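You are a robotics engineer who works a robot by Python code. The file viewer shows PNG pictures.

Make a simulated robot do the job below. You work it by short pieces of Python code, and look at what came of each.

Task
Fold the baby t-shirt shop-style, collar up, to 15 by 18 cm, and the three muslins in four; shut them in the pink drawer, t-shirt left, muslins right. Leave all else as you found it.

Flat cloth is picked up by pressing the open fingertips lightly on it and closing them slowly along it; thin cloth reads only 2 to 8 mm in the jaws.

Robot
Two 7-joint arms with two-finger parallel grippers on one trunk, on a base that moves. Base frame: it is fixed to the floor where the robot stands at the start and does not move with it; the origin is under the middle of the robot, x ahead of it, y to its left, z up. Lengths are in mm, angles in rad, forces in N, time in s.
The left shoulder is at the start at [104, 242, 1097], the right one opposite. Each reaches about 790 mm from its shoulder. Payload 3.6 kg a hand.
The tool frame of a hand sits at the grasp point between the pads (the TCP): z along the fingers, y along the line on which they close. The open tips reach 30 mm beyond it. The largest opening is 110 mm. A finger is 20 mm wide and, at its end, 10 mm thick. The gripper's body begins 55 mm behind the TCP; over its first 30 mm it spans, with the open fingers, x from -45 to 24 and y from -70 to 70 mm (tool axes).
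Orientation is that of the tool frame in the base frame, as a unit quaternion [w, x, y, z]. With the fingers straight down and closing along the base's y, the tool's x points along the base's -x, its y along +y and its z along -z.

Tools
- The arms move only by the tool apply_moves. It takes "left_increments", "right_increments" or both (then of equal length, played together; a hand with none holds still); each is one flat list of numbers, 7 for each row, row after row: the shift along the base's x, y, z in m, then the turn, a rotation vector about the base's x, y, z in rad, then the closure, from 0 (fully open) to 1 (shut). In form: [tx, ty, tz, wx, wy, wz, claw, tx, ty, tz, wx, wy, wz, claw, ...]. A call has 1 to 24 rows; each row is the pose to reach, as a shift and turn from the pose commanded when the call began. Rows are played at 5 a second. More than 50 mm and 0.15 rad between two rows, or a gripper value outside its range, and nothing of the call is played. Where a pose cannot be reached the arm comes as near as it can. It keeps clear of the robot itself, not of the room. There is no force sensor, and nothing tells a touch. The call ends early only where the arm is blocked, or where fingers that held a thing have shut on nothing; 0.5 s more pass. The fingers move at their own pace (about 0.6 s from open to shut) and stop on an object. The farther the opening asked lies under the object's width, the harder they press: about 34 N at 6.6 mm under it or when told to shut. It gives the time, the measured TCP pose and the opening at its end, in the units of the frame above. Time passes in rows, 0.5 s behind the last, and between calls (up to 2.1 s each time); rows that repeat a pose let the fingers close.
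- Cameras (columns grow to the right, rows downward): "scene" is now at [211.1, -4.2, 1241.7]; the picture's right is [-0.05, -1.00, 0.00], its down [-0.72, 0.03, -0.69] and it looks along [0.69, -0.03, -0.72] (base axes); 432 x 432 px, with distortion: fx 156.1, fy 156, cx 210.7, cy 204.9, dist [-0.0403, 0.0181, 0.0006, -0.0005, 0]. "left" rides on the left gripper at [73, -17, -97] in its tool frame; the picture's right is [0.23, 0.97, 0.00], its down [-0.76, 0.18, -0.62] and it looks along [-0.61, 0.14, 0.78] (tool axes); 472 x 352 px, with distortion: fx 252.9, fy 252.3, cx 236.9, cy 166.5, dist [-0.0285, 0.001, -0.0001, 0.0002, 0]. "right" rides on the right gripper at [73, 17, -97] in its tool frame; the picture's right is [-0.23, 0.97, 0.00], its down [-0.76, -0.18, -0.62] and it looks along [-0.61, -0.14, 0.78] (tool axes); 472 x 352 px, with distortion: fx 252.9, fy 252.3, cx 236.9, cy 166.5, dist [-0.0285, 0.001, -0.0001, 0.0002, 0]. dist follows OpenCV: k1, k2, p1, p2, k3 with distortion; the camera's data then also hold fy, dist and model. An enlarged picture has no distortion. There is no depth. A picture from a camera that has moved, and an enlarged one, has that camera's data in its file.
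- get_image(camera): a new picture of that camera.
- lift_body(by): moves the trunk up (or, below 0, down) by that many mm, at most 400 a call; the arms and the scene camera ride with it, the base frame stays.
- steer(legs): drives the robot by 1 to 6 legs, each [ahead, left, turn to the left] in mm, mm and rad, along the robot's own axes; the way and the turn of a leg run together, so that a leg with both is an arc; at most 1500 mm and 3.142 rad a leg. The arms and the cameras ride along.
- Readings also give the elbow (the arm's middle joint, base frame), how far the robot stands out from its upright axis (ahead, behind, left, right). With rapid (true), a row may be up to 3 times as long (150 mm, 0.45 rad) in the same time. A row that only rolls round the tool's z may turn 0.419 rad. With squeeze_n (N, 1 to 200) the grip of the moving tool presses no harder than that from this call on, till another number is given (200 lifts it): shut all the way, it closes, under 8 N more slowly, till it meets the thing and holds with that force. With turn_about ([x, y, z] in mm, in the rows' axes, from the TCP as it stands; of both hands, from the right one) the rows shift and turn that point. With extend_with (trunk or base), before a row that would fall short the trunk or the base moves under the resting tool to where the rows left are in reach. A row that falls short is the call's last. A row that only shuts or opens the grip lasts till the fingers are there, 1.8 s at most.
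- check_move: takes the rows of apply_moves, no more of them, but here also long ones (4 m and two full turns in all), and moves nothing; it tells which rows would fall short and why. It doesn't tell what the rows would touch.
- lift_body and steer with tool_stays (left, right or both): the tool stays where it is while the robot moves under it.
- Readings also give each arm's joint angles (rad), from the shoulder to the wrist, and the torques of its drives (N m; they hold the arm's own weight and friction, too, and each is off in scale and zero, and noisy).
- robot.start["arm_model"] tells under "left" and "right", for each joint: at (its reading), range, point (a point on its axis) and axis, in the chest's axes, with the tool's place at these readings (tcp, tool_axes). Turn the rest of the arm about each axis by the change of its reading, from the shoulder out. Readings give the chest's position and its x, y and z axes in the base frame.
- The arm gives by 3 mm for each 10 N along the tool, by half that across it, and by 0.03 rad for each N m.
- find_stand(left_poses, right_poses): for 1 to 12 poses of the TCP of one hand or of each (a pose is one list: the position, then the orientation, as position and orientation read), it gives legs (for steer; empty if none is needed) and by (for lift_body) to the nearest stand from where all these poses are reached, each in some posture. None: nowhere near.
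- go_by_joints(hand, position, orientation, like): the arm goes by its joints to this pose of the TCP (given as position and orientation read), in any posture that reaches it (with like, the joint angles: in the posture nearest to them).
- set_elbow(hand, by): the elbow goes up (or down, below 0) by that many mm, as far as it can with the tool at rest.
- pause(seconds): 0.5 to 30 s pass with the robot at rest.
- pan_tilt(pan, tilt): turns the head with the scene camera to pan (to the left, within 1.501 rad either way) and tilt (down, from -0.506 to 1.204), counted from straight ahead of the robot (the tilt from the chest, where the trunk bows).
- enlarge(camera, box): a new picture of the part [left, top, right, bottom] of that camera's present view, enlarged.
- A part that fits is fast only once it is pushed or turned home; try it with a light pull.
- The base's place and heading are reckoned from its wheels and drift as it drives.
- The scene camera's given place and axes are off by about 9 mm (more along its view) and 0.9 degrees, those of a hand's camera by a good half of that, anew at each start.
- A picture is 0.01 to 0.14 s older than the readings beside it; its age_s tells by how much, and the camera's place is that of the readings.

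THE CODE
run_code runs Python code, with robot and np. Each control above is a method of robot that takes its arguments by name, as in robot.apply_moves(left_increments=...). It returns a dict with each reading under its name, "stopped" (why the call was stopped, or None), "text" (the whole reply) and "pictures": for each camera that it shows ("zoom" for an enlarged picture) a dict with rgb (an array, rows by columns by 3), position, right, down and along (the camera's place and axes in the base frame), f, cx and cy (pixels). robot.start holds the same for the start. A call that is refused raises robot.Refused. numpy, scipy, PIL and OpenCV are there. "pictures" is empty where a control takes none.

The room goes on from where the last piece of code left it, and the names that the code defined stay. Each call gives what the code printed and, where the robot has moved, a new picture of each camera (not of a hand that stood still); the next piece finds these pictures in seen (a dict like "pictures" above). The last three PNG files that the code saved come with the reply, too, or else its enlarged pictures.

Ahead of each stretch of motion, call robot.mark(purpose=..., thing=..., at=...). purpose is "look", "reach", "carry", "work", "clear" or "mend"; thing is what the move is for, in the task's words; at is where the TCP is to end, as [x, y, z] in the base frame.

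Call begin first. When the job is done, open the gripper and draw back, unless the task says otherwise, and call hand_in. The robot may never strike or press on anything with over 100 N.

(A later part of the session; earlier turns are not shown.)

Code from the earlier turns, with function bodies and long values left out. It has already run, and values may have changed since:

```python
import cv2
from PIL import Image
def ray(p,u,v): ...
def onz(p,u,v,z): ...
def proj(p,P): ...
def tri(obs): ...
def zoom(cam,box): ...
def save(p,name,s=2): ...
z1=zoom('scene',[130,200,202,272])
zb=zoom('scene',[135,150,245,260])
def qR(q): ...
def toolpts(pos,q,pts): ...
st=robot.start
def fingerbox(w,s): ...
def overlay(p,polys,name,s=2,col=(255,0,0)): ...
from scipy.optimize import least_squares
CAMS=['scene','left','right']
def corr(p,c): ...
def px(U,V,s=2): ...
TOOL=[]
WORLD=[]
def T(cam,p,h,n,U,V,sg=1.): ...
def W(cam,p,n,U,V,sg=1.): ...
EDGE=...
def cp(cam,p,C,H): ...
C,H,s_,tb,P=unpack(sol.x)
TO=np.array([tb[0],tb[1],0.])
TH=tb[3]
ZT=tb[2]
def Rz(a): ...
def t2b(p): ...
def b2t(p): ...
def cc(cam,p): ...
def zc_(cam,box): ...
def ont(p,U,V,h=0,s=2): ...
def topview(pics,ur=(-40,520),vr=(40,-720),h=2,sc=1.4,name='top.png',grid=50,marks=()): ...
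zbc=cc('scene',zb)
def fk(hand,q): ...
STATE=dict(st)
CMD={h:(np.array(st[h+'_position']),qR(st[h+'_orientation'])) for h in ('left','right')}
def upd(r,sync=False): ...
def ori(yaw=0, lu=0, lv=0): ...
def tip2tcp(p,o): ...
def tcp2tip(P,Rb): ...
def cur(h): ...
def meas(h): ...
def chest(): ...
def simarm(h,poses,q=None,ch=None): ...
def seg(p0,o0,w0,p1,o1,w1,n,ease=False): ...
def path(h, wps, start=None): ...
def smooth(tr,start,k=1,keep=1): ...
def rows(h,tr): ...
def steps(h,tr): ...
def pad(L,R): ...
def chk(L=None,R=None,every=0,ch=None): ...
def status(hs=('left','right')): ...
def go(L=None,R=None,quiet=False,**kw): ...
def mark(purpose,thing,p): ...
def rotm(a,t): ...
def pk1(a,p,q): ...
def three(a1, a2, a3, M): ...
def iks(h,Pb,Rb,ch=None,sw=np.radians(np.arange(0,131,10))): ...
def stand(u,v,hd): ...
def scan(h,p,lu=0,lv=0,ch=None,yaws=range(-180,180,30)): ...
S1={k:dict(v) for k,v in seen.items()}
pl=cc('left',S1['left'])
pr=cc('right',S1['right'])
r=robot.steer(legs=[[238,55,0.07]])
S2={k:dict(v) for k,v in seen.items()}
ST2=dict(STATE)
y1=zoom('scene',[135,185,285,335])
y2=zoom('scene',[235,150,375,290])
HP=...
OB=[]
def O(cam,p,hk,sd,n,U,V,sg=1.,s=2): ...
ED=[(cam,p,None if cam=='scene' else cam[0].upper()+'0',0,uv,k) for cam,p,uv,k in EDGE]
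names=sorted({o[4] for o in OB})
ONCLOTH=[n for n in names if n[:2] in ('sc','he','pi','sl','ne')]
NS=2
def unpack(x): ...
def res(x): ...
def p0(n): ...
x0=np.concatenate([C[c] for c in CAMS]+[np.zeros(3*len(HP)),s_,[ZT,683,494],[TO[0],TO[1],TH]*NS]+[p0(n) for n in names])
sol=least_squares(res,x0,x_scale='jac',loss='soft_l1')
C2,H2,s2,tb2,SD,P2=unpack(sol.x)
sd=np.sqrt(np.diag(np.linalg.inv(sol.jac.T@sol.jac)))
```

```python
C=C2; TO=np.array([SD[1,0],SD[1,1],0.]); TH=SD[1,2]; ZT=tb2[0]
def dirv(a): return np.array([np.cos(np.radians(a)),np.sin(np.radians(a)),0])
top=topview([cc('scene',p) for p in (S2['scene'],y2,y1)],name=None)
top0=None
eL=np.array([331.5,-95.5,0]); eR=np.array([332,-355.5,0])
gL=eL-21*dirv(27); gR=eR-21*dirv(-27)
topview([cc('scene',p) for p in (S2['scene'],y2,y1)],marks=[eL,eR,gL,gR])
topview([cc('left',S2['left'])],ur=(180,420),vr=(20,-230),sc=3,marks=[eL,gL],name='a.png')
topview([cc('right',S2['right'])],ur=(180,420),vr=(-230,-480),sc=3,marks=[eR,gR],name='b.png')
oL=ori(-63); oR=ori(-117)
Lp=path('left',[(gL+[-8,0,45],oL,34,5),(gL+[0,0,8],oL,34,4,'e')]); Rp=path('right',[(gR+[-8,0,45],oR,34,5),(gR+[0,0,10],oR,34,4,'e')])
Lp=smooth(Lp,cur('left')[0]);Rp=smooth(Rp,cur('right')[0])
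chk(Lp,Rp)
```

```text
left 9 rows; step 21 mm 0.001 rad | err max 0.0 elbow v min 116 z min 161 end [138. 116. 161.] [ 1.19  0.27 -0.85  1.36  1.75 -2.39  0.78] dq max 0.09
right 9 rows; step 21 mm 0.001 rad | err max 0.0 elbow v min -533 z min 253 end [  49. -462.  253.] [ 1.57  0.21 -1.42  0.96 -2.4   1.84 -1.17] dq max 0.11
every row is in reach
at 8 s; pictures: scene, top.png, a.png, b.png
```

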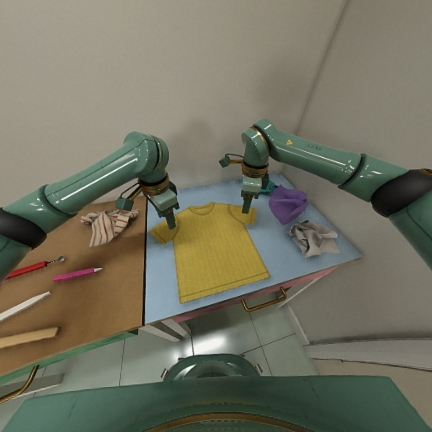

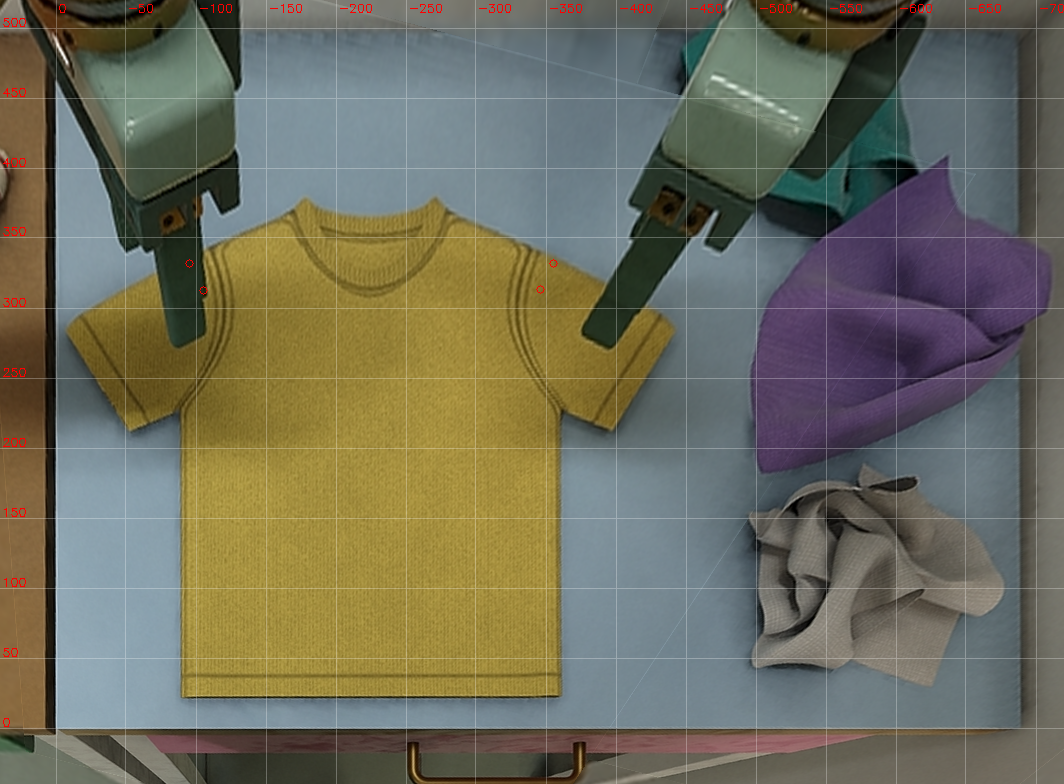

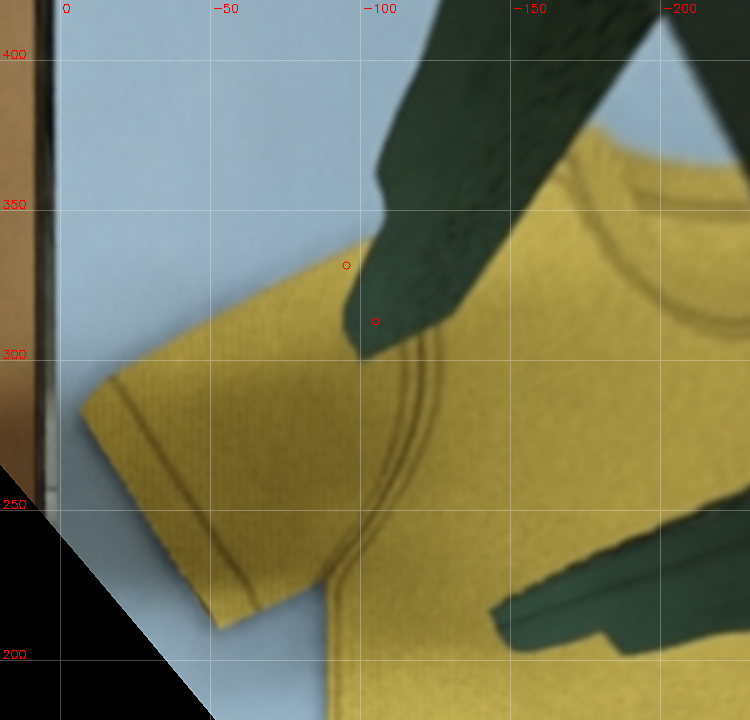

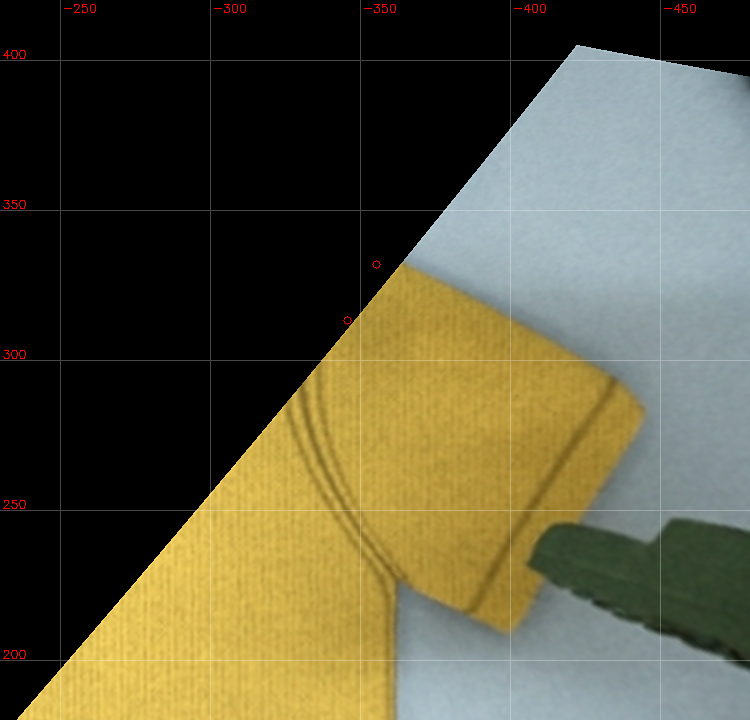

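```python
eL=np.array([336,-95.5,0]); eR=np.array([336,-355.5,0])
gL=eL-21*dirv(27); gR=eR-21*dirv(-27)
Lp=path('left',[(gL+[-8,0,45],oL,34,5),(gL+[0,0,8],oL,34,4,'e')]); Rp=path('right',[(gR+[-8,0,45],oR,34,5),(gR+[0,0,9],oR,34,4,'e')])
Lp=smooth(Lp,cur('left')[0]);Rp=smooth(Rp,cur('right')[0])
mark('reach','baby t-shirt',gL)
r=go(Lp,Rp)
def jac(h):
    cpos,cR=chest(); p,Rm,pts,axs=fk(h,STATE[h+'_joint angles']); return np.cross(axs,p-pts)@cR.T
TQ={h:np.array(STATE[h+'_joint torques']) for h in CMD}
print(jac('left')[:,2],jac('right')[:,2])
def hands(name='h.png',rows_=230):
    Image.fromarray(np.vstack([cv2.resize(robot.get_image(camera=k)['pictures'][k]['rgb'][:rows_],None,fx=2,fy=2,interpolation=cv2.INTER_CUBIC) for k in ('left','right')])).save(name)
y3=zoom('scene',[150,165,270,285]); save(y3,'a.png')
```

```text
t 10.3
left tip [ 316.9 -104.7    8. ] d [-0.4  0.3  0. ] rot 0.003 w 34.0 elb [144. 121. 171.] q [ 1.24  0.3  -0.92  1.35  1.76 -2.32  0.76] tq [15.9  0.   5.4  3.6 -0.1  0.1 -0.1]
right tip [ 316.9 -346.1    8.5] d [-0.4 -0.2 -0.5] rot 0.006 w 34.4 elb [  51. -459.  255.] q [ 1.58  0.2  -1.44  0.94 -2.37  1.81 -1.16] tq [19.2  0.3  2.9  2.2 -0.1 -0.   0.2]
[484.147 -60.796 231.917 177.467  -0.324  -0.227   0.   ] [537.908 -30.613 236.953  62.532  -0.841  -0.616   0.   ]
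at 10 s; pictures: scene, right, left, a.png
```

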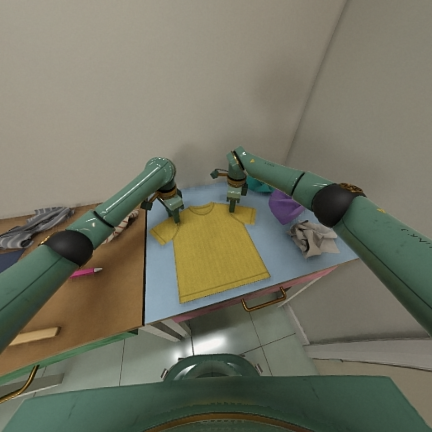

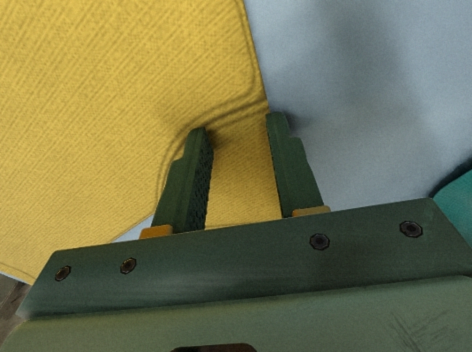

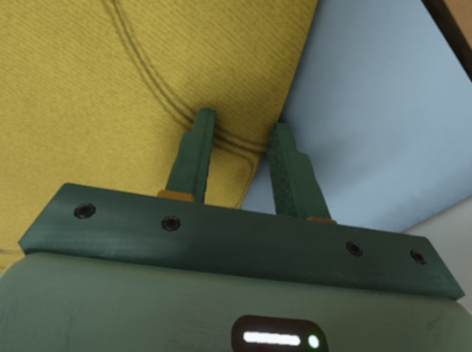

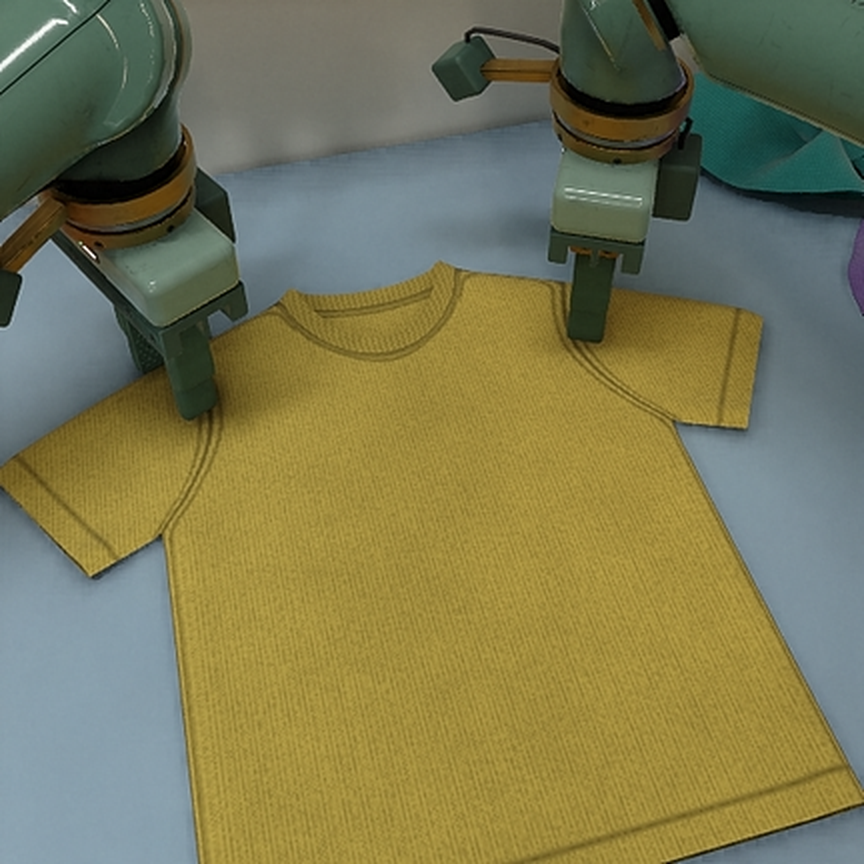

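```python
gL=eL-23*dirv(27); gR=eR-23*dirv(-27)
def force(h,base=None):
    d=np.array(STATE[h+'_joint torques'])-(TQ[h] if base is None else base); J=jac(h)[:4,2]/1000
    return round(float(-(J@d[:4])/(J@J)),1)
r=go(path('left',[(gL+[0,0,-1],None,None,3)]),path('right',[(gR+[0,0,0],None,None,3)]))
print(force('left'),force('right'))
```

```text
t 11.3
left tip [ 315.9 -106.     5.8] d [ 0.4 -0.   6.8] rot 0.005 w 33.7 elb [143. 120. 170.] q [ 1.23  0.29 -0.92  1.34  1.75 -2.3   0.74] tq [ 9.8 -1.8  2.   1.2  0.4  0.3 -0.1]
right tip [ 316.1 -345.5    7.5] d [ 0.6 -0.5  7.5] rot 0.003 w 34.0 elb [  51. -457.  254.] q [ 1.58  0.2  -1.44  0.92 -2.37  1.81 -1.17] tq [10.3 -0.9  0.3  1.4  0.5  0.2  0.1]
12.6 15.5
at 11 s; pictures: scene
```

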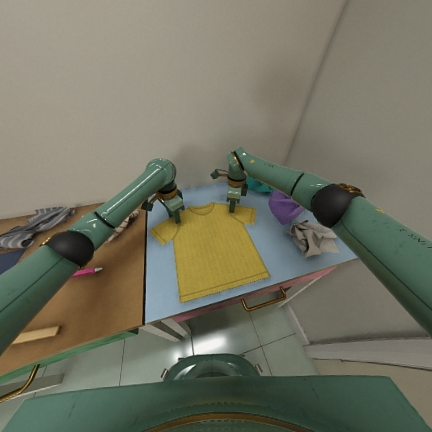

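```python
def closing(h,p,shift,z,w0):
    p=np.array(p,float); p[2]=z; out=[]; o=cur(h)[1]
    ws=list(np.arange(w0-4,11,-4.5))+[0,0]
    for w in ws: out.append((p+np.array(shift)*(w0-w)/w0,o,float(w)))
    return out
mark('work','baby t-shirt',gL)
Lp=path('left',[(gL+[0,0,2.5],None,None,1)])+closing('left',gL,-6*dirv(27),2.5,34)
Rp=path('right',[(gR+[0,0,4],None,None,1)])+closing('right',gR,-6*dirv(-27),4,34)
r=go(Lp,Rp); print(force('left'),force('right'))
hands(); y3=zoom('scene',[150,165,270,285]); save(y3,'a.png')
```

```text
t 14.7
left tip [ 310.7 -108.4    6. ] d [0.5 0.2 3.5] rot 0.003 w 3.7 elb [143. 121. 170.] q [ 1.23  0.3  -0.93  1.36  1.76 -2.31  0.77] tq [12.  -0.4  3.5  1.9  0.   0.  -0.1]
right tip [ 310.2 -341.8    7.6] d [0.  0.5 3.6] rot 0.006 w 3.7 elb [  48. -465.  253.] q [ 1.57  0.22 -1.44  0.99 -2.37  1.81 -1.14] tq [15.   0.5  1.8  1.1  0.1  0.2  0.1]
8.0 7.5
at 15 s; pictures: scene, right, left, h.png, a.png
```

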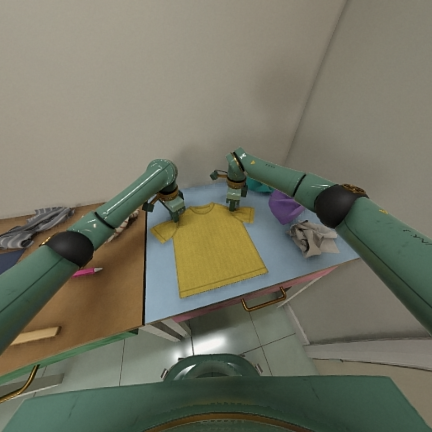

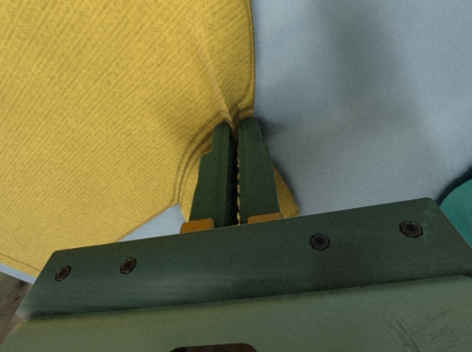

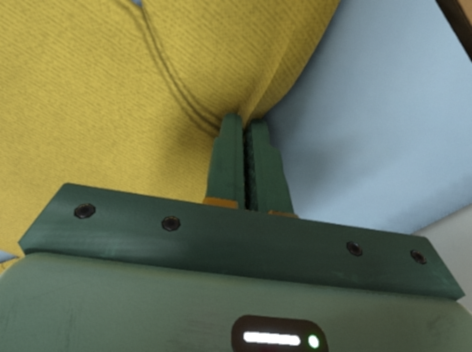

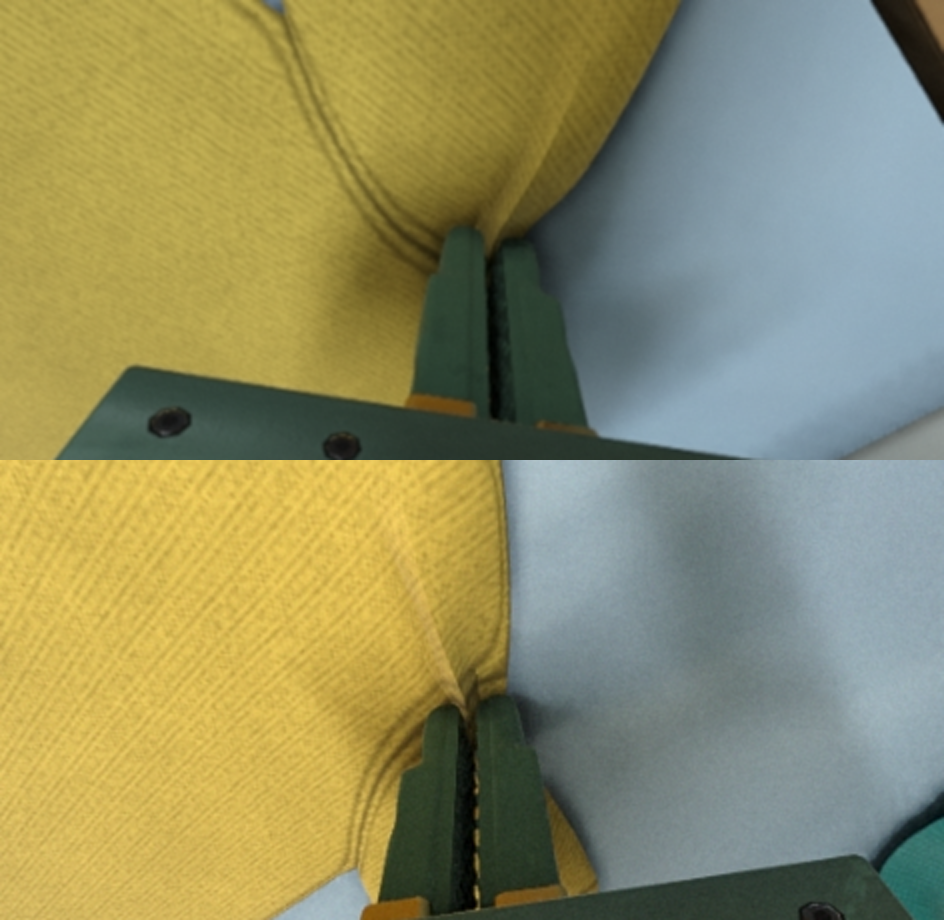

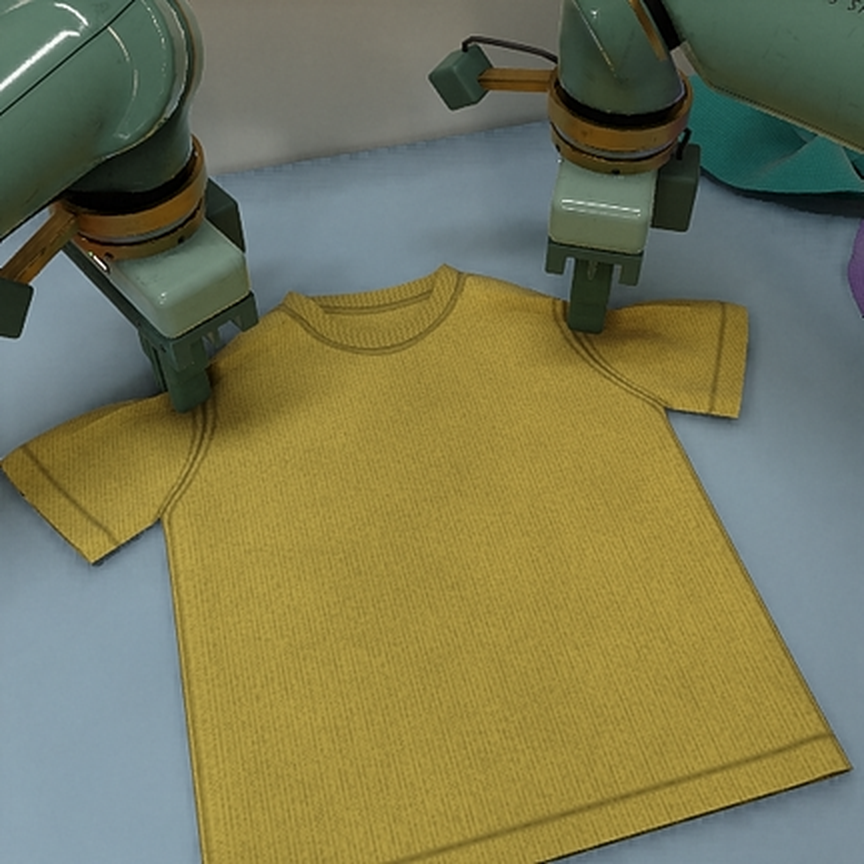

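```python
vL,vR=-107.,-343.5
def both(wps):
    Lp=path('left',[((u,vL,z),ori(-63,lu),None,n) for u,z,lu,n in wps]); Rp=path('right',[((u,vR,z),ori(-117,lu),None,n) for u,z,lu,n in wps])
    return smooth(Lp,cur('left')[0]),smooth(Rp,cur('right')[0])
up=[(312,30,-3,2),(345,200,-28,8),(395,320,-45,6)]
down=[(350,270,-45,3),(230,150,-35,7),(130,60,-20,6),(85,14,-15,4)]
Lp,Rp=both(up+down); chk(Lp,Rp,every=3)
```

```text
left 36 rows; step 24 mm 0.055 rad | err max 0.0 elbow v min 123 z min 173 end [144. 154. 178.] [ 1.29  0.42 -1.5   2.34  1.83 -2.45  1.86] dq max 0.09
    [ 311. -108.   16.] [ 1.24  0.31 -0.93  1.4   1.77 -2.33  0.8 ] [144. 124. 173.] 0.0
    [ 320. -107.   72.] [ 1.33  0.35 -0.96  1.54  1.82 -2.39  0.93] [155. 135. 198.] 0.0
    [ 333. -107.  136.] [ 1.44  0.38 -0.98  1.64  1.85 -2.46  1.03] [167. 141. 230.] 0.0
    [ 346. -107.  200.] [ 1.55  0.39 -0.99  1.7   1.85 -2.51  1.09] [175. 142. 263.] 0.0
    [ 370. -107.  260.] [ 1.63  0.36 -0.95  1.67  1.76 -2.53  1.03] [179. 133. 286.] 0.0
    [ 389. -107.  311.] [ 1.67  0.33 -0.9   1.65  1.62 -2.52  0.94] [181. 123. 299.] 0.0
    [ 349. -107.  270.] [ 1.62  0.4  -1.    1.86  1.71 -2.58  1.16] [178. 144. 283.] 0.0
    [ 299. -107.  219.] [ 1.61  0.46 -1.14  2.03  1.86 -2.6   1.41] [175. 161. 278.] 0.0
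    [ 247. -107.  167.] [ 1.59  0.48 -1.27  2.17  1.91 -2.58  1.6 ] [173. 167. 269.] 0.0
    [ 197. -107.  120.] [ 1.55  0.48 -1.37  2.26  1.95 -2.54  1.74] [170. 165. 255.] 0.0
    [ 147. -107.   75.] [ 1.47  0.46 -1.43  2.31  1.94 -2.49  1.81] [164. 160. 229.] 0.0
    [ 108. -107.   37.] [ 1.37  0.43 -1.47  2.34  1.89 -2.46  1.85] [153. 156. 198.] 0.0
right 36 rows; step 24 mm 0.055 rad | err max 0.1 elbow v min -612 z min 230 end [ -80. -612.  230.] [ 1.39  0.83 -1.5   2.36 -2.77  1.84 -0.4 ] dq max 0.10
    [ 311. -343.   17.] [ 1.58  0.24 -1.44  1.03 -2.38  1.81 -1.11] [  46. -470.  257.] 0.1
    [ 320. -344.   72.] [ 1.65  0.32 -1.4   1.22 -2.42  1.81 -1.01] [  39. -496.  278.] 0.0
    [ 333. -344.  136.] [ 1.72  0.39 -1.35  1.37 -2.47  1.8  -0.93] [  32. -514.  302.] 0.0
    [ 346. -344.  200.] [ 1.79  0.42 -1.31  1.45 -2.52  1.78 -0.88] [  27. -523.  324.] 0.0
    [ 370. -344.  260.] [ 1.85  0.4  -1.26  1.43 -2.55  1.73 -0.87] [  29. -519.  344.] 0.0
    [ 389. -344.  311.] [ 1.89  0.39 -1.22  1.41 -2.6   1.66 -0.85] [  29. -516.  357.] 0.0
    [ 349. -344.  270.] [ 1.81  0.51 -1.24  1.67 -2.67  1.68 -0.72] [  11. -547.  332.] 0.0
    [ 299. -344.  219.] [ 1.74  0.61 -1.28  1.89 -2.69  1.74 -0.63] [  -9. -570.  311.] 0.0
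    [ 247. -344.  167.] [ 1.66  0.69 -1.32  2.07 -2.73  1.78 -0.55] [ -29. -588.  290.] 0.0
    [ 197. -344.  120.] [ 1.59  0.75 -1.37  2.19 -2.73  1.82 -0.49] [ -44. -599.  274.] 0.0
    [ 147. -344.   75.] [ 1.52  0.79 -1.42  2.28 -2.72  1.85 -0.46] [ -58. -606.  258.] 0.0
    [ 108. -344.   37.] [ 1.44  0.82 -1.47  2.33 -2.74  1.85 -0.42] [ -71. -610.  241.] 0.0
every row is in reach
at 15 s; pictures: scene
```

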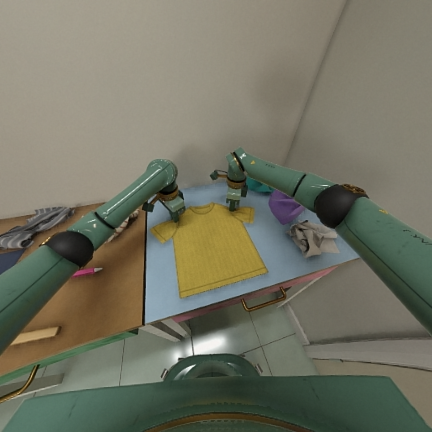

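```python
mark('carry','baby t-shirt',(395,vL,320))
Lp,Rp=both(up); r=go(Lp,Rp)
y3=zoom('scene',[110,70,310,270]); save(y3,'a.png')
```

```text
t 18.5
left tip [ 395.3 -107.6  320.2] d [ 0.3 -0.6  0.2] rot 0.003 w 3.3 elb [182. 127. 315.] q [ 1.73  0.34 -0.94  1.62  1.63 -2.46  0.91] tq [16.6  0.9  6.2  0.6 -0.7 -0.5 -0.1]
right tip [ 395.6 -343.8  319.6] d [ 0.6 -0.3 -0.4] rot 0.007 w 3.3 elb [  28. -515.  374.] q [ 1.96  0.39 -1.29  1.37 -2.51  1.6  -0.82] tq [18.   1.1  4.4  0.2 -0.8 -0.5  0.1]
at 19 s; pictures: scene, right, left, a.png
```

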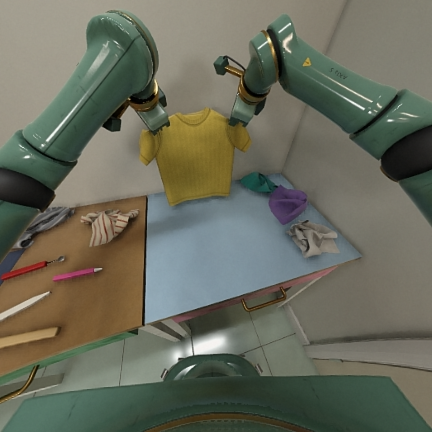

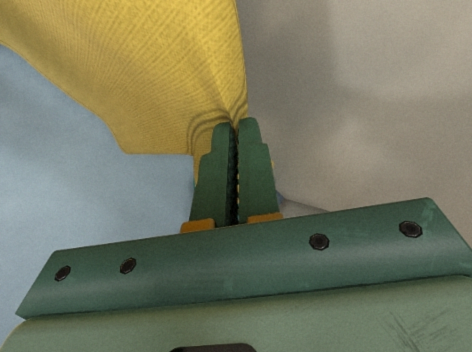

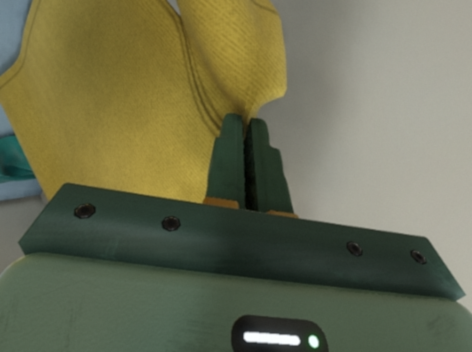

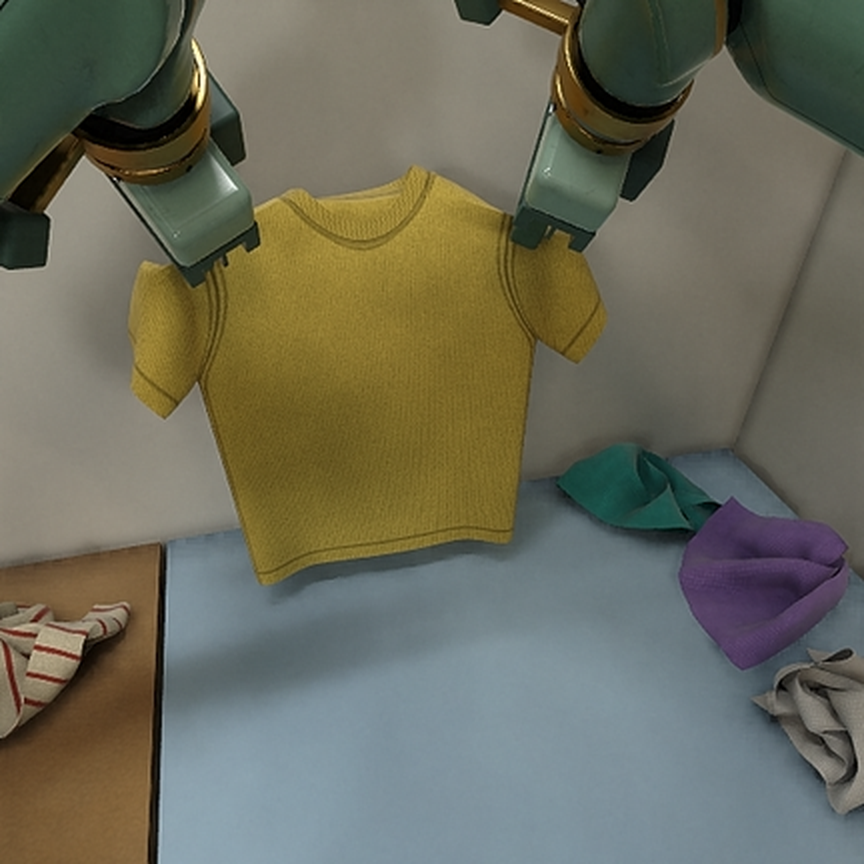

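```python
m1=zc_('scene',[232,160,348,276]); m1t=zc_('scene',[232,155,312,235])
vL,vR=-103.,-339.5
down=[(372,292,-45,2),(300,238,-42,4),(200,142,-32,7),(122,62,-24,5),(86,20,-20,4)]
Lp,Rp=both(down); chk(Lp,Rp)
mark('carry','baby t-shirt',(86,vL,20))
r=go(Lp,Rp)
y3=zoom('scene',[130,170,310,350]); save(y3,'a.png')
```

```text
left 22 rows; step 22 mm 0.028 rad | err max 0.0 elbow v min 135 z min 200 end [157. 146. 200.] [ 1.39  0.4  -1.62  2.39  1.79 -2.44  1.97] dq max 0.10
right 22 rows; step 22 mm 0.028 rad | err max 0.0 elbow v min -615 z min 245 end [ -75. -615.  245.] [ 1.47  0.84 -1.62  2.42 -2.84  1.78 -0.27] dq max 0.09
every row is in reach
t 25.2
left tip [  85.2 -103.4   20.4] d [-0.8 -0.4  0.4] rot 0.003 w 3.3 elb [166. 141. 223.] q [ 1.48  0.39 -1.69  2.4   1.76 -2.32  1.94] tq [11.4 -0.8  5.8  1.1 -0.  -0.1 -0.2]
right tip [  85.8 -339.8   19.8] d [-0.2 -0.3 -0.2] rot 0.003 w 3.3 elb [ -76. -615.  247.] q [ 1.48  0.85 -1.63  2.42 -2.83  1.77 -0.26] tq [10.8  1.3  3.3  2.4 -0.3 -0.1  0.1]
at 25 s; pictures: scene, right, left, a.png
```

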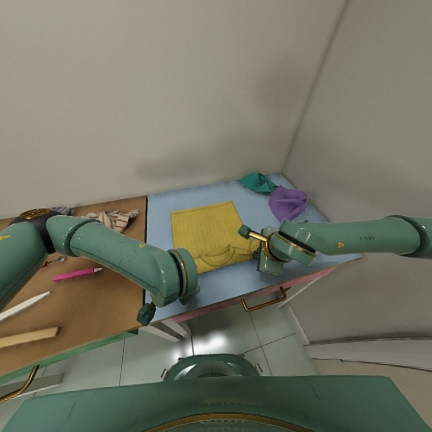

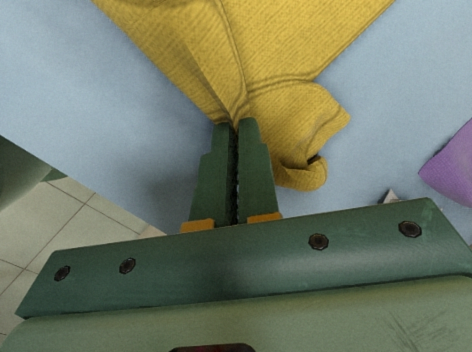

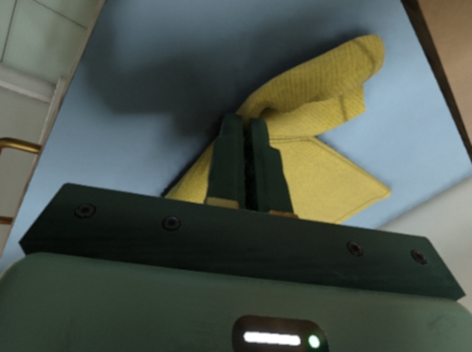

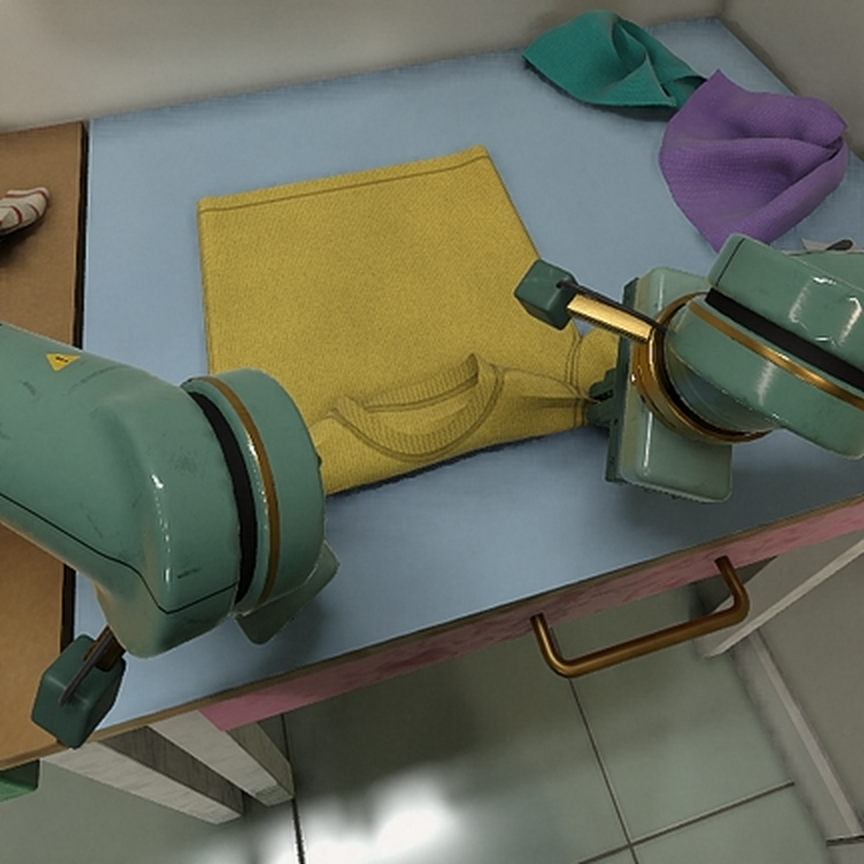

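```python
mark('clear','baby t-shirt',(190,-60,120))
Lp=path('left',[((88,vL,42),ori(-63,-21),None,2),((88,vL,44),None,36,1),((88,vL,46),None,36,1),((92,vL+5,110),ori(-63,-15),None,3),((190,-60,125),ori(-45),None,6)])
Rp=path('right',[((88,vR,42),ori(-117,-21),None,2),((88,vR,44),None,36,1),((88,vR,46),None,36,1),((100,vR,110),ori(-117,-15),None,3),((215,-380,125),ori(-135),None,6)])
chk(Lp,Rp,every=2)
```

```text
left 13 rows; step 22 mm 0.068 rad | err max 0.0 elbow v min 135 z min 233 end [161. 223. 290.] [ 1.66  0.67 -1.31  2.04  2.32 -2.21  1.57] dq max 0.10
    [  87. -103.   31.] [ 1.52  0.39 -1.69  2.41  1.79 -2.33  1.96] [169. 139. 233.] 0.0
    [  88. -103.   44.] [ 1.56  0.38 -1.68  2.42  1.84 -2.33  1.99] [173. 136. 247.] 0.0
    [  89. -101.   67.] [ 1.63  0.4  -1.62  2.43  1.95 -2.31  1.96] [177. 140. 267.] 0.0
    [ 92. -98. 110.] [ 1.73  0.44 -1.5   2.42  2.15 -2.26  1.88] [180. 152. 301.] 0.0
    [125. -85. 115.] [ 1.69  0.55 -1.42  2.31  2.19 -2.23  1.75] [173. 186. 293.] 0.0
    [157. -73. 120.] [ 1.66  0.63 -1.35  2.19  2.25 -2.21  1.65] [166. 209. 290.] 0.0
    [190. -60. 125.] [ 1.66  0.67 -1.31  2.04  2.32 -2.21  1.57] [161. 223. 290.] 0.0
right 13 rows; step 22 mm 0.068 rad | err max 0.0 elbow v min -617 z min 253 end [  -5. -567.  321.] [ 1.79  0.6  -1.48  1.63 -2.26  2.03 -0.66] dq max 0.14
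    [  87. -340.   31.] [ 1.51  0.85 -1.62  2.44 -2.81  1.79 -0.26] [ -74. -616.  253.] 0.0
    [  88. -340.   44.] [ 1.53  0.85 -1.6   2.45 -2.79  1.81 -0.27] [ -72. -617.  260.] 0.0
    [  92. -340.   67.] [ 1.6   0.84 -1.54  2.43 -2.67  1.85 -0.31] [ -66. -616.  274.] 0.0
    [ 100. -340.  110.] [ 1.71  0.81 -1.46  2.37 -2.47  1.93 -0.41] [ -54. -611.  301.] 0.0
    [ 138. -353.  115.] [ 1.73  0.76 -1.45  2.15 -2.38  1.95 -0.48] [ -42. -602.  306.] 0.0
    [ 177. -366.  120.] [ 1.76  0.69 -1.45  1.9  -2.31  1.99 -0.56] [ -25. -588.  312.] 0.0
    [ 215. -380.  125.] [ 1.79  0.6  -1.48  1.63 -2.26  2.03 -0.66] [  -5. -567.  321.] 0.0
every row is in reach
at 25 s; pictures: scene
```

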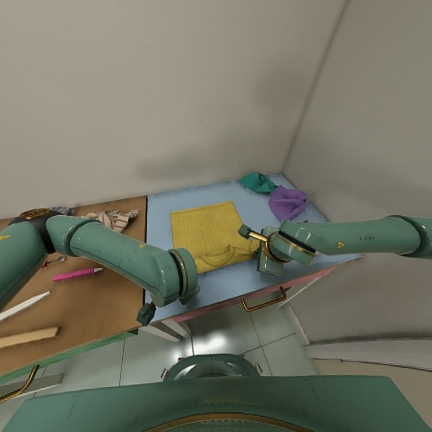

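```python
Lp=path('left',[((88,vL,42),ori(-63,-21),None,2),((88,vL,44),None,36,1),((88,vL,46),None,36,2),((92,vL+5,110),ori(-63,-15),None,3),((190,-60,125),ori(-63),None,5)])
Rp=path('right',[((88,vR,42),ori(-117,-21),None,2),((88,vR,44),None,36,1),((88,vR,46),None,36,2),((100,vR,110),ori(-117,-15),None,3),((215,-380,125),ori(-117),None,5)])
r=go(Lp,Rp)
def look(box=(125,165,305,345),name='a.png',tv=True,**kw):
    global Y
    Y=zc_('scene',box); save(Y,name)
    if tv: topview([cc('scene',robot.get_image(camera='scene')['pictures']['scene']),Y],**kw)
look()
```

```text
t 28.7
left tip [190.1 -59.9 125. ] d [0.1 0.1 0. ] rot 0.003 w 36.3 elb [160. 220. 277.] q [ 1.6   0.66 -1.24  2.04  2.35 -2.29  1.31] tq [14.2 -0.4  6.3 -0.4 -0.1  0.  -0.2]
right tip [ 215.1 -380.1  124.5] d [ 0.1 -0.1 -0.5] rot 0.003 w 36.6 elb [  -6. -568.  329.] q [ 1.83  0.6  -1.53  1.63 -2.2   1.99 -0.95] tq [16.3  0.2  4.6  0.5 -0.2 -0.1  0.2]
at 29 s; pictures: scene, right, left, a.png, top.png
```

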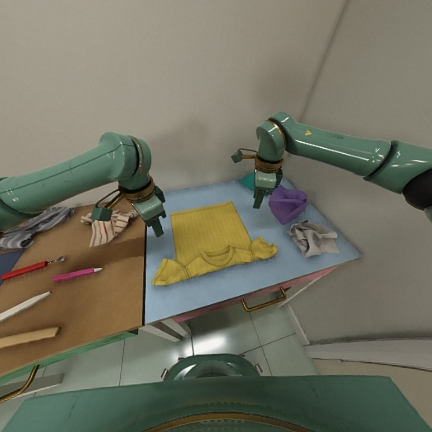

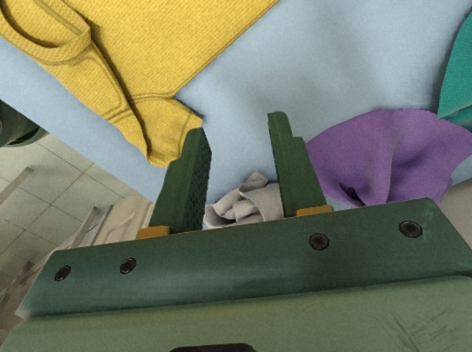

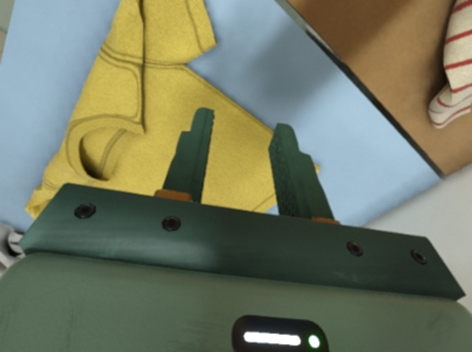

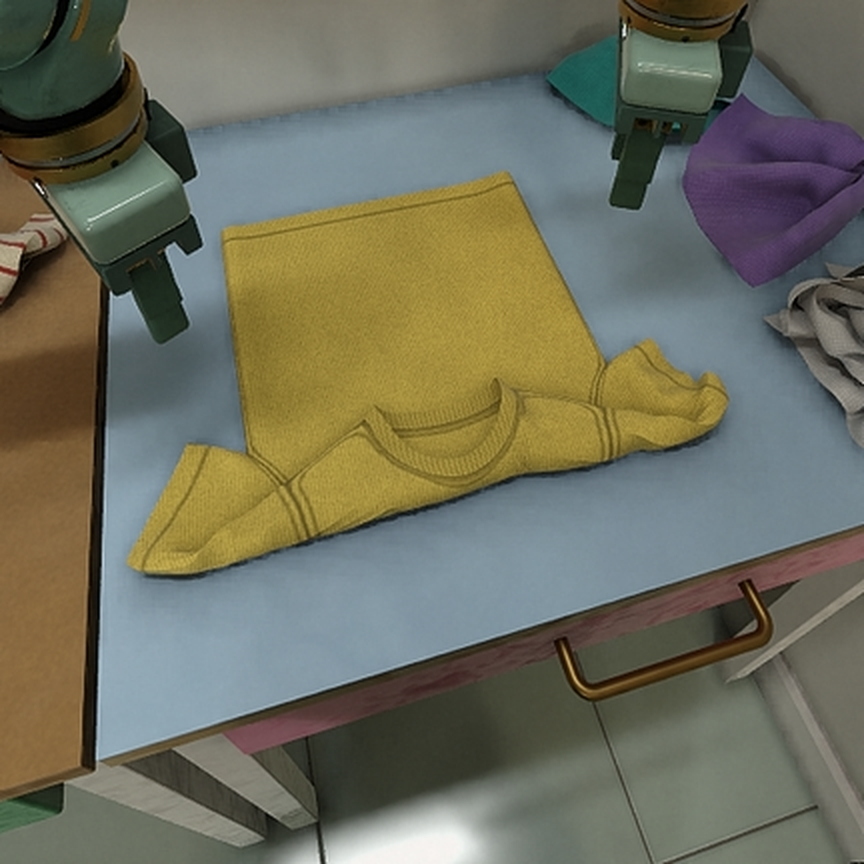

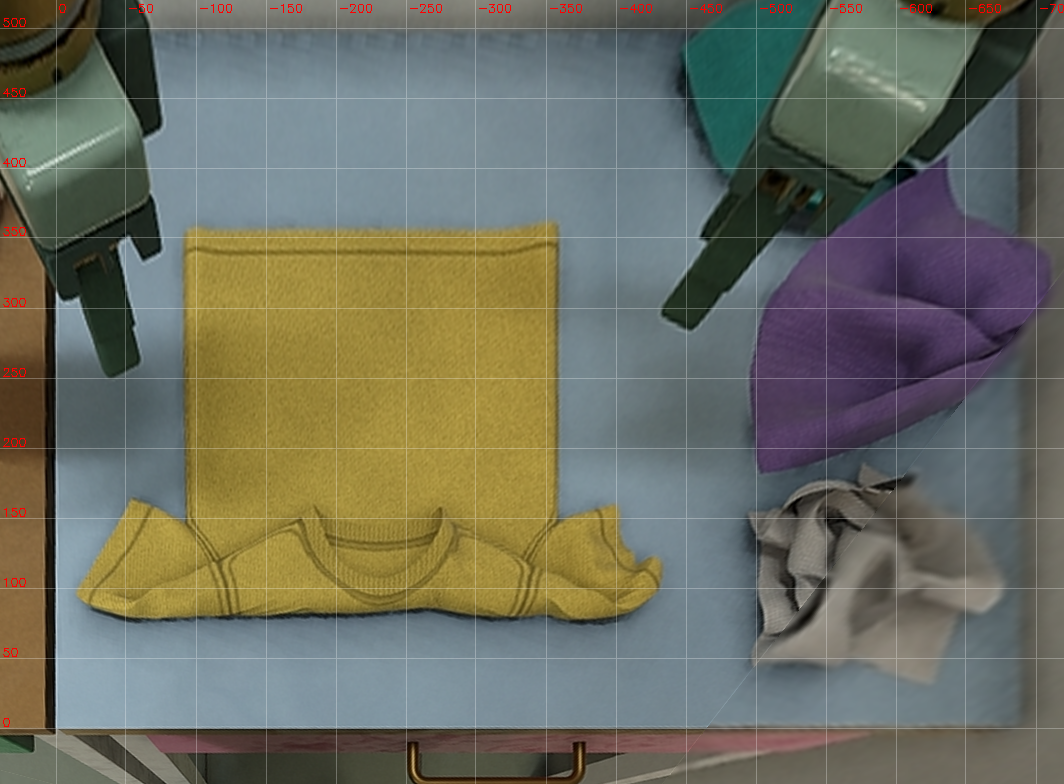

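```python
ys=zc_('scene',[180,228,252,300]); save(ys,'a.png')
yl=zc_('left',[30,50,190,210]); save(yl,'b.png')
yr=zc_('right',[0,0,180,180]); save(yr,'c.png')
```

```text
at 29 s; pictures: a.png, b.png, c.png
```

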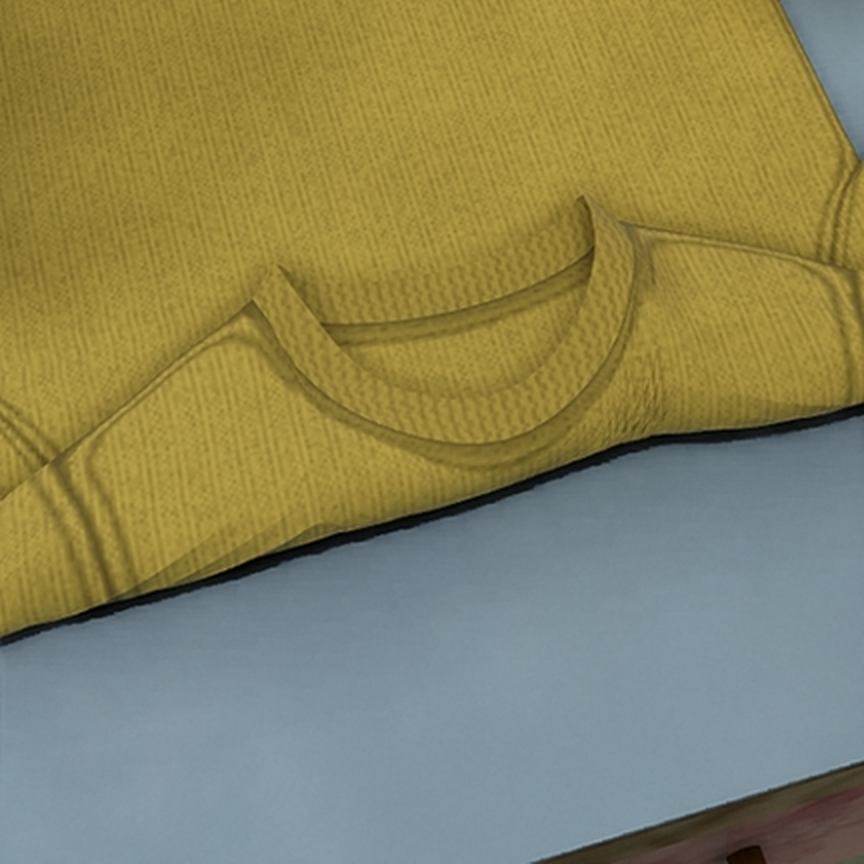

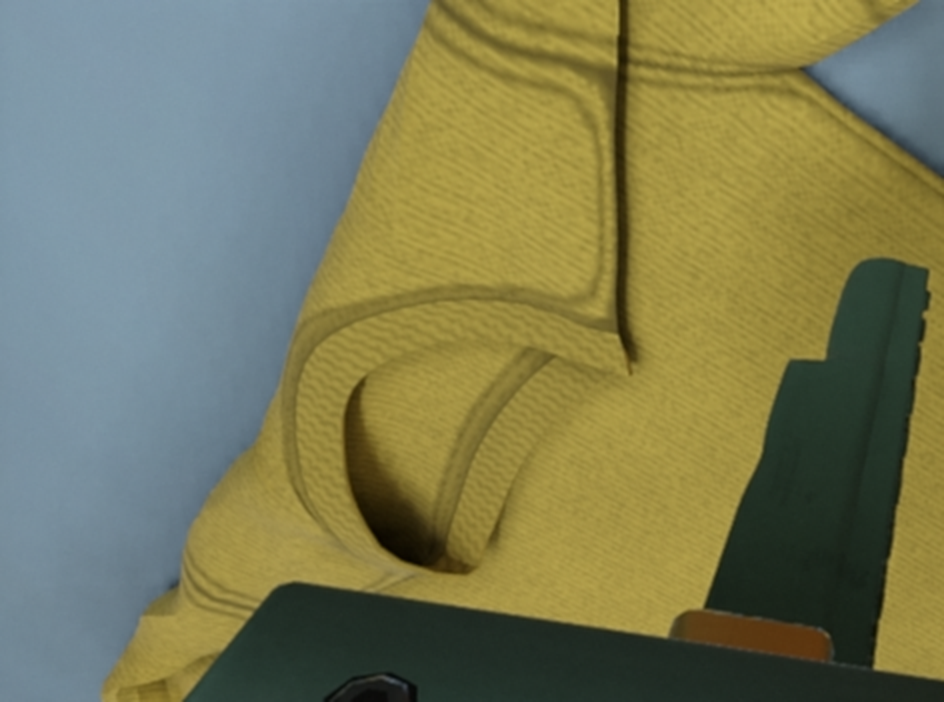

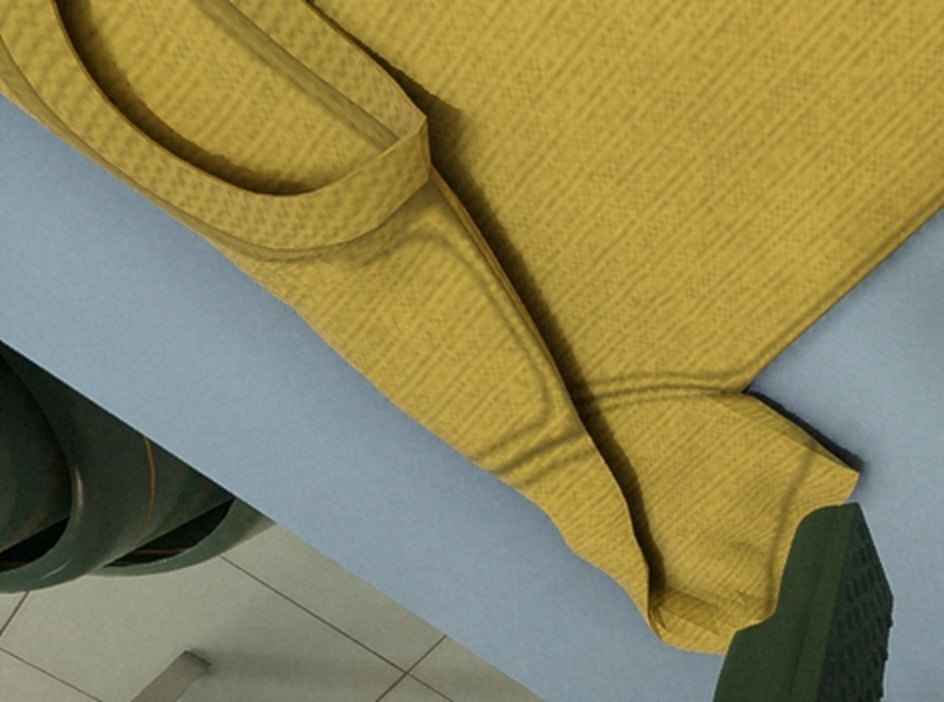

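```python
def TT(*obs):
    X,e=tri([(p,*px(U,V)) for p,U,V in obs]); return b2t(X).round(1),e
print('neckL',TT((ys,275,265),(yl,631,372)))
print('neckL2',TT((ys,252,301),(yl,617,332)))
print('shL',TT((ys,55,462),(yl,617,62)))
print('neckR',TT((ys,585,196),(yr,425,117)))
print('neckR2',TT((ys,622,222),(yr,430,165)))
print('shR',TT((ys,858,275),(yr,586,432)))
print('pitR',TT((ys,859,162),(yr,747,390)))
```

```text
neckL (array([ 153.5, -183.2,   11. ]), [0.4, 0.4])
neckL2 (array([ 145.1, -174.9,   10.3]), [0.2, 0.2])
shL (array([ 115.1, -115.5,    7.5]), [1.3, 1.3])
neckR (array([ 147.9, -271.8,   18.9]), [0.1, 0.1])
neckR2 (array([ 138.7, -278.3,   17.6]), [1.3, 1.3])
shR (array([ 108.4, -338.3,   13.5]), [0.5, 0.5])
pitR (array([ 146.3, -359.6,    2.5]), [1.2, 1.2])
at 29 s; pictures: none, as the robot has not moved
```

```python
topview([Y],ur=(280,400),vr=(-50,-400),sc=3,grid=20,name='a.png')
gL=np.array([338,-93-2-13,0.])
Lp=path('left',[(gL+[-10,5,45],ori(-10),26,7),(gL+[0,0,12],ori(0),26,3),(gL+[0,0,3],None,None,2)])
Lp=smooth(Lp,cur('left')[0],keep=3)
Rp=path('right',[((185,-240,60),ori(-172,12),104,8),((176,-227,13),ori(-180,15),104,4,'e')]); Rp=smooth(Rp,cur('right')[0])
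chk(Lp,Rp)
sw=path('right',[((95,-227,12.3),ori(-180,15),None,7),((25,-227,12),ori(-180,0),None,6),((15,-227,50),ori(-180,0),None,3)],start=Rp[-1])
s=simarm('right',[tip2tcp(p,o) for p,o,w in Rp+sw]); print([(x[1].round().tolist(),round(x[3],1)) for x in s[11::3]],s[-1][0])
```

```text
left 12 rows; step 24 mm 0.132 rad | err max 0.0 elbow v min 125 z min 223 end [166. 125. 223.] [ 1.44  0.34 -1.26  1.21  1.83 -1.97  1.67] dq max 0.12
right 12 rows; step 20 mm 0.123 rad | err max 0.0 elbow v min -556 z min 232 end [  48. -449.  232.] [ 1.5   0.17 -1.45  1.39 -2.4   2.14  0.25] dq max 0.15
every row is in reach
[([48.0, -449.0, 232.0], np.float64(0.0)), ([38.0, -468.0, 222.0], np.float64(0.0)), ([28.0, -482.0, 213.0], np.float64(0.0)), ([15.0, -499.0, 202.0], np.float64(0.0)), ([4.0, -511.0, 195.0], np.float64(0.0)), ([9.0, -512.0, 207.0], np.float64(0.0))] [ 1.422  0.392 -1.441  2.334 -2.661  2.256  0.85 ]
at 29 s; pictures: scene, a.png
```

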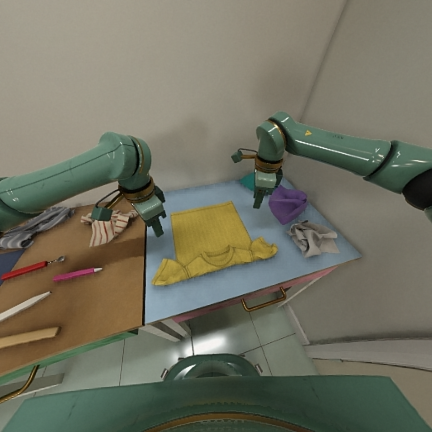

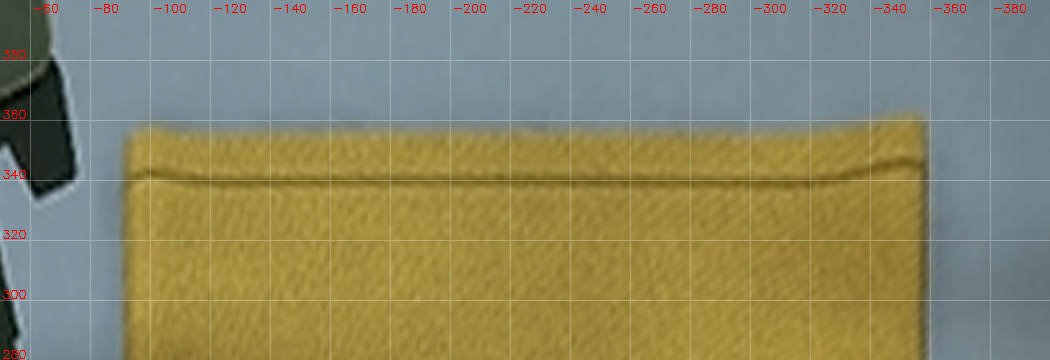

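```python
gL=np.array([338,-107,0.])
Lp=path('left',[(gL+[-10,5,45],ori(-10),26,7),(gL+[0,0,12],ori(0),26,3),(gL+[0,0,3],None,None,2)])
Lp=smooth(Lp,cur('left')[0],keep=3)
mark('mend','baby t-shirt',(176,-227,13))
r=go(Lp,Rp); hands(rows_=260)
```

```text
t 32.5
left tip [ 337.9 -107.4    5. ] d [-0.1 -0.4  2. ] rot 0.007 w 26.3 elb [167. 128. 226.] q [ 1.46  0.35 -1.28  1.22  1.84 -1.95  1.67] tq [14.4 -0.3  4.6  0.5  0.2  0.2 -0.1]
right tip [ 176.6 -226.8   12.7] d [ 0.6  0.2 -0.3] rot 0.006 w 103.6 elb [  48. -449.  231.] q [ 1.5   0.17 -1.45  1.39 -2.4   2.14  0.24] tq [16.9 -0.8  4.   2.9  0.2  0.1  0.1]
at 33 s; pictures: scene, right, left, h.png
```

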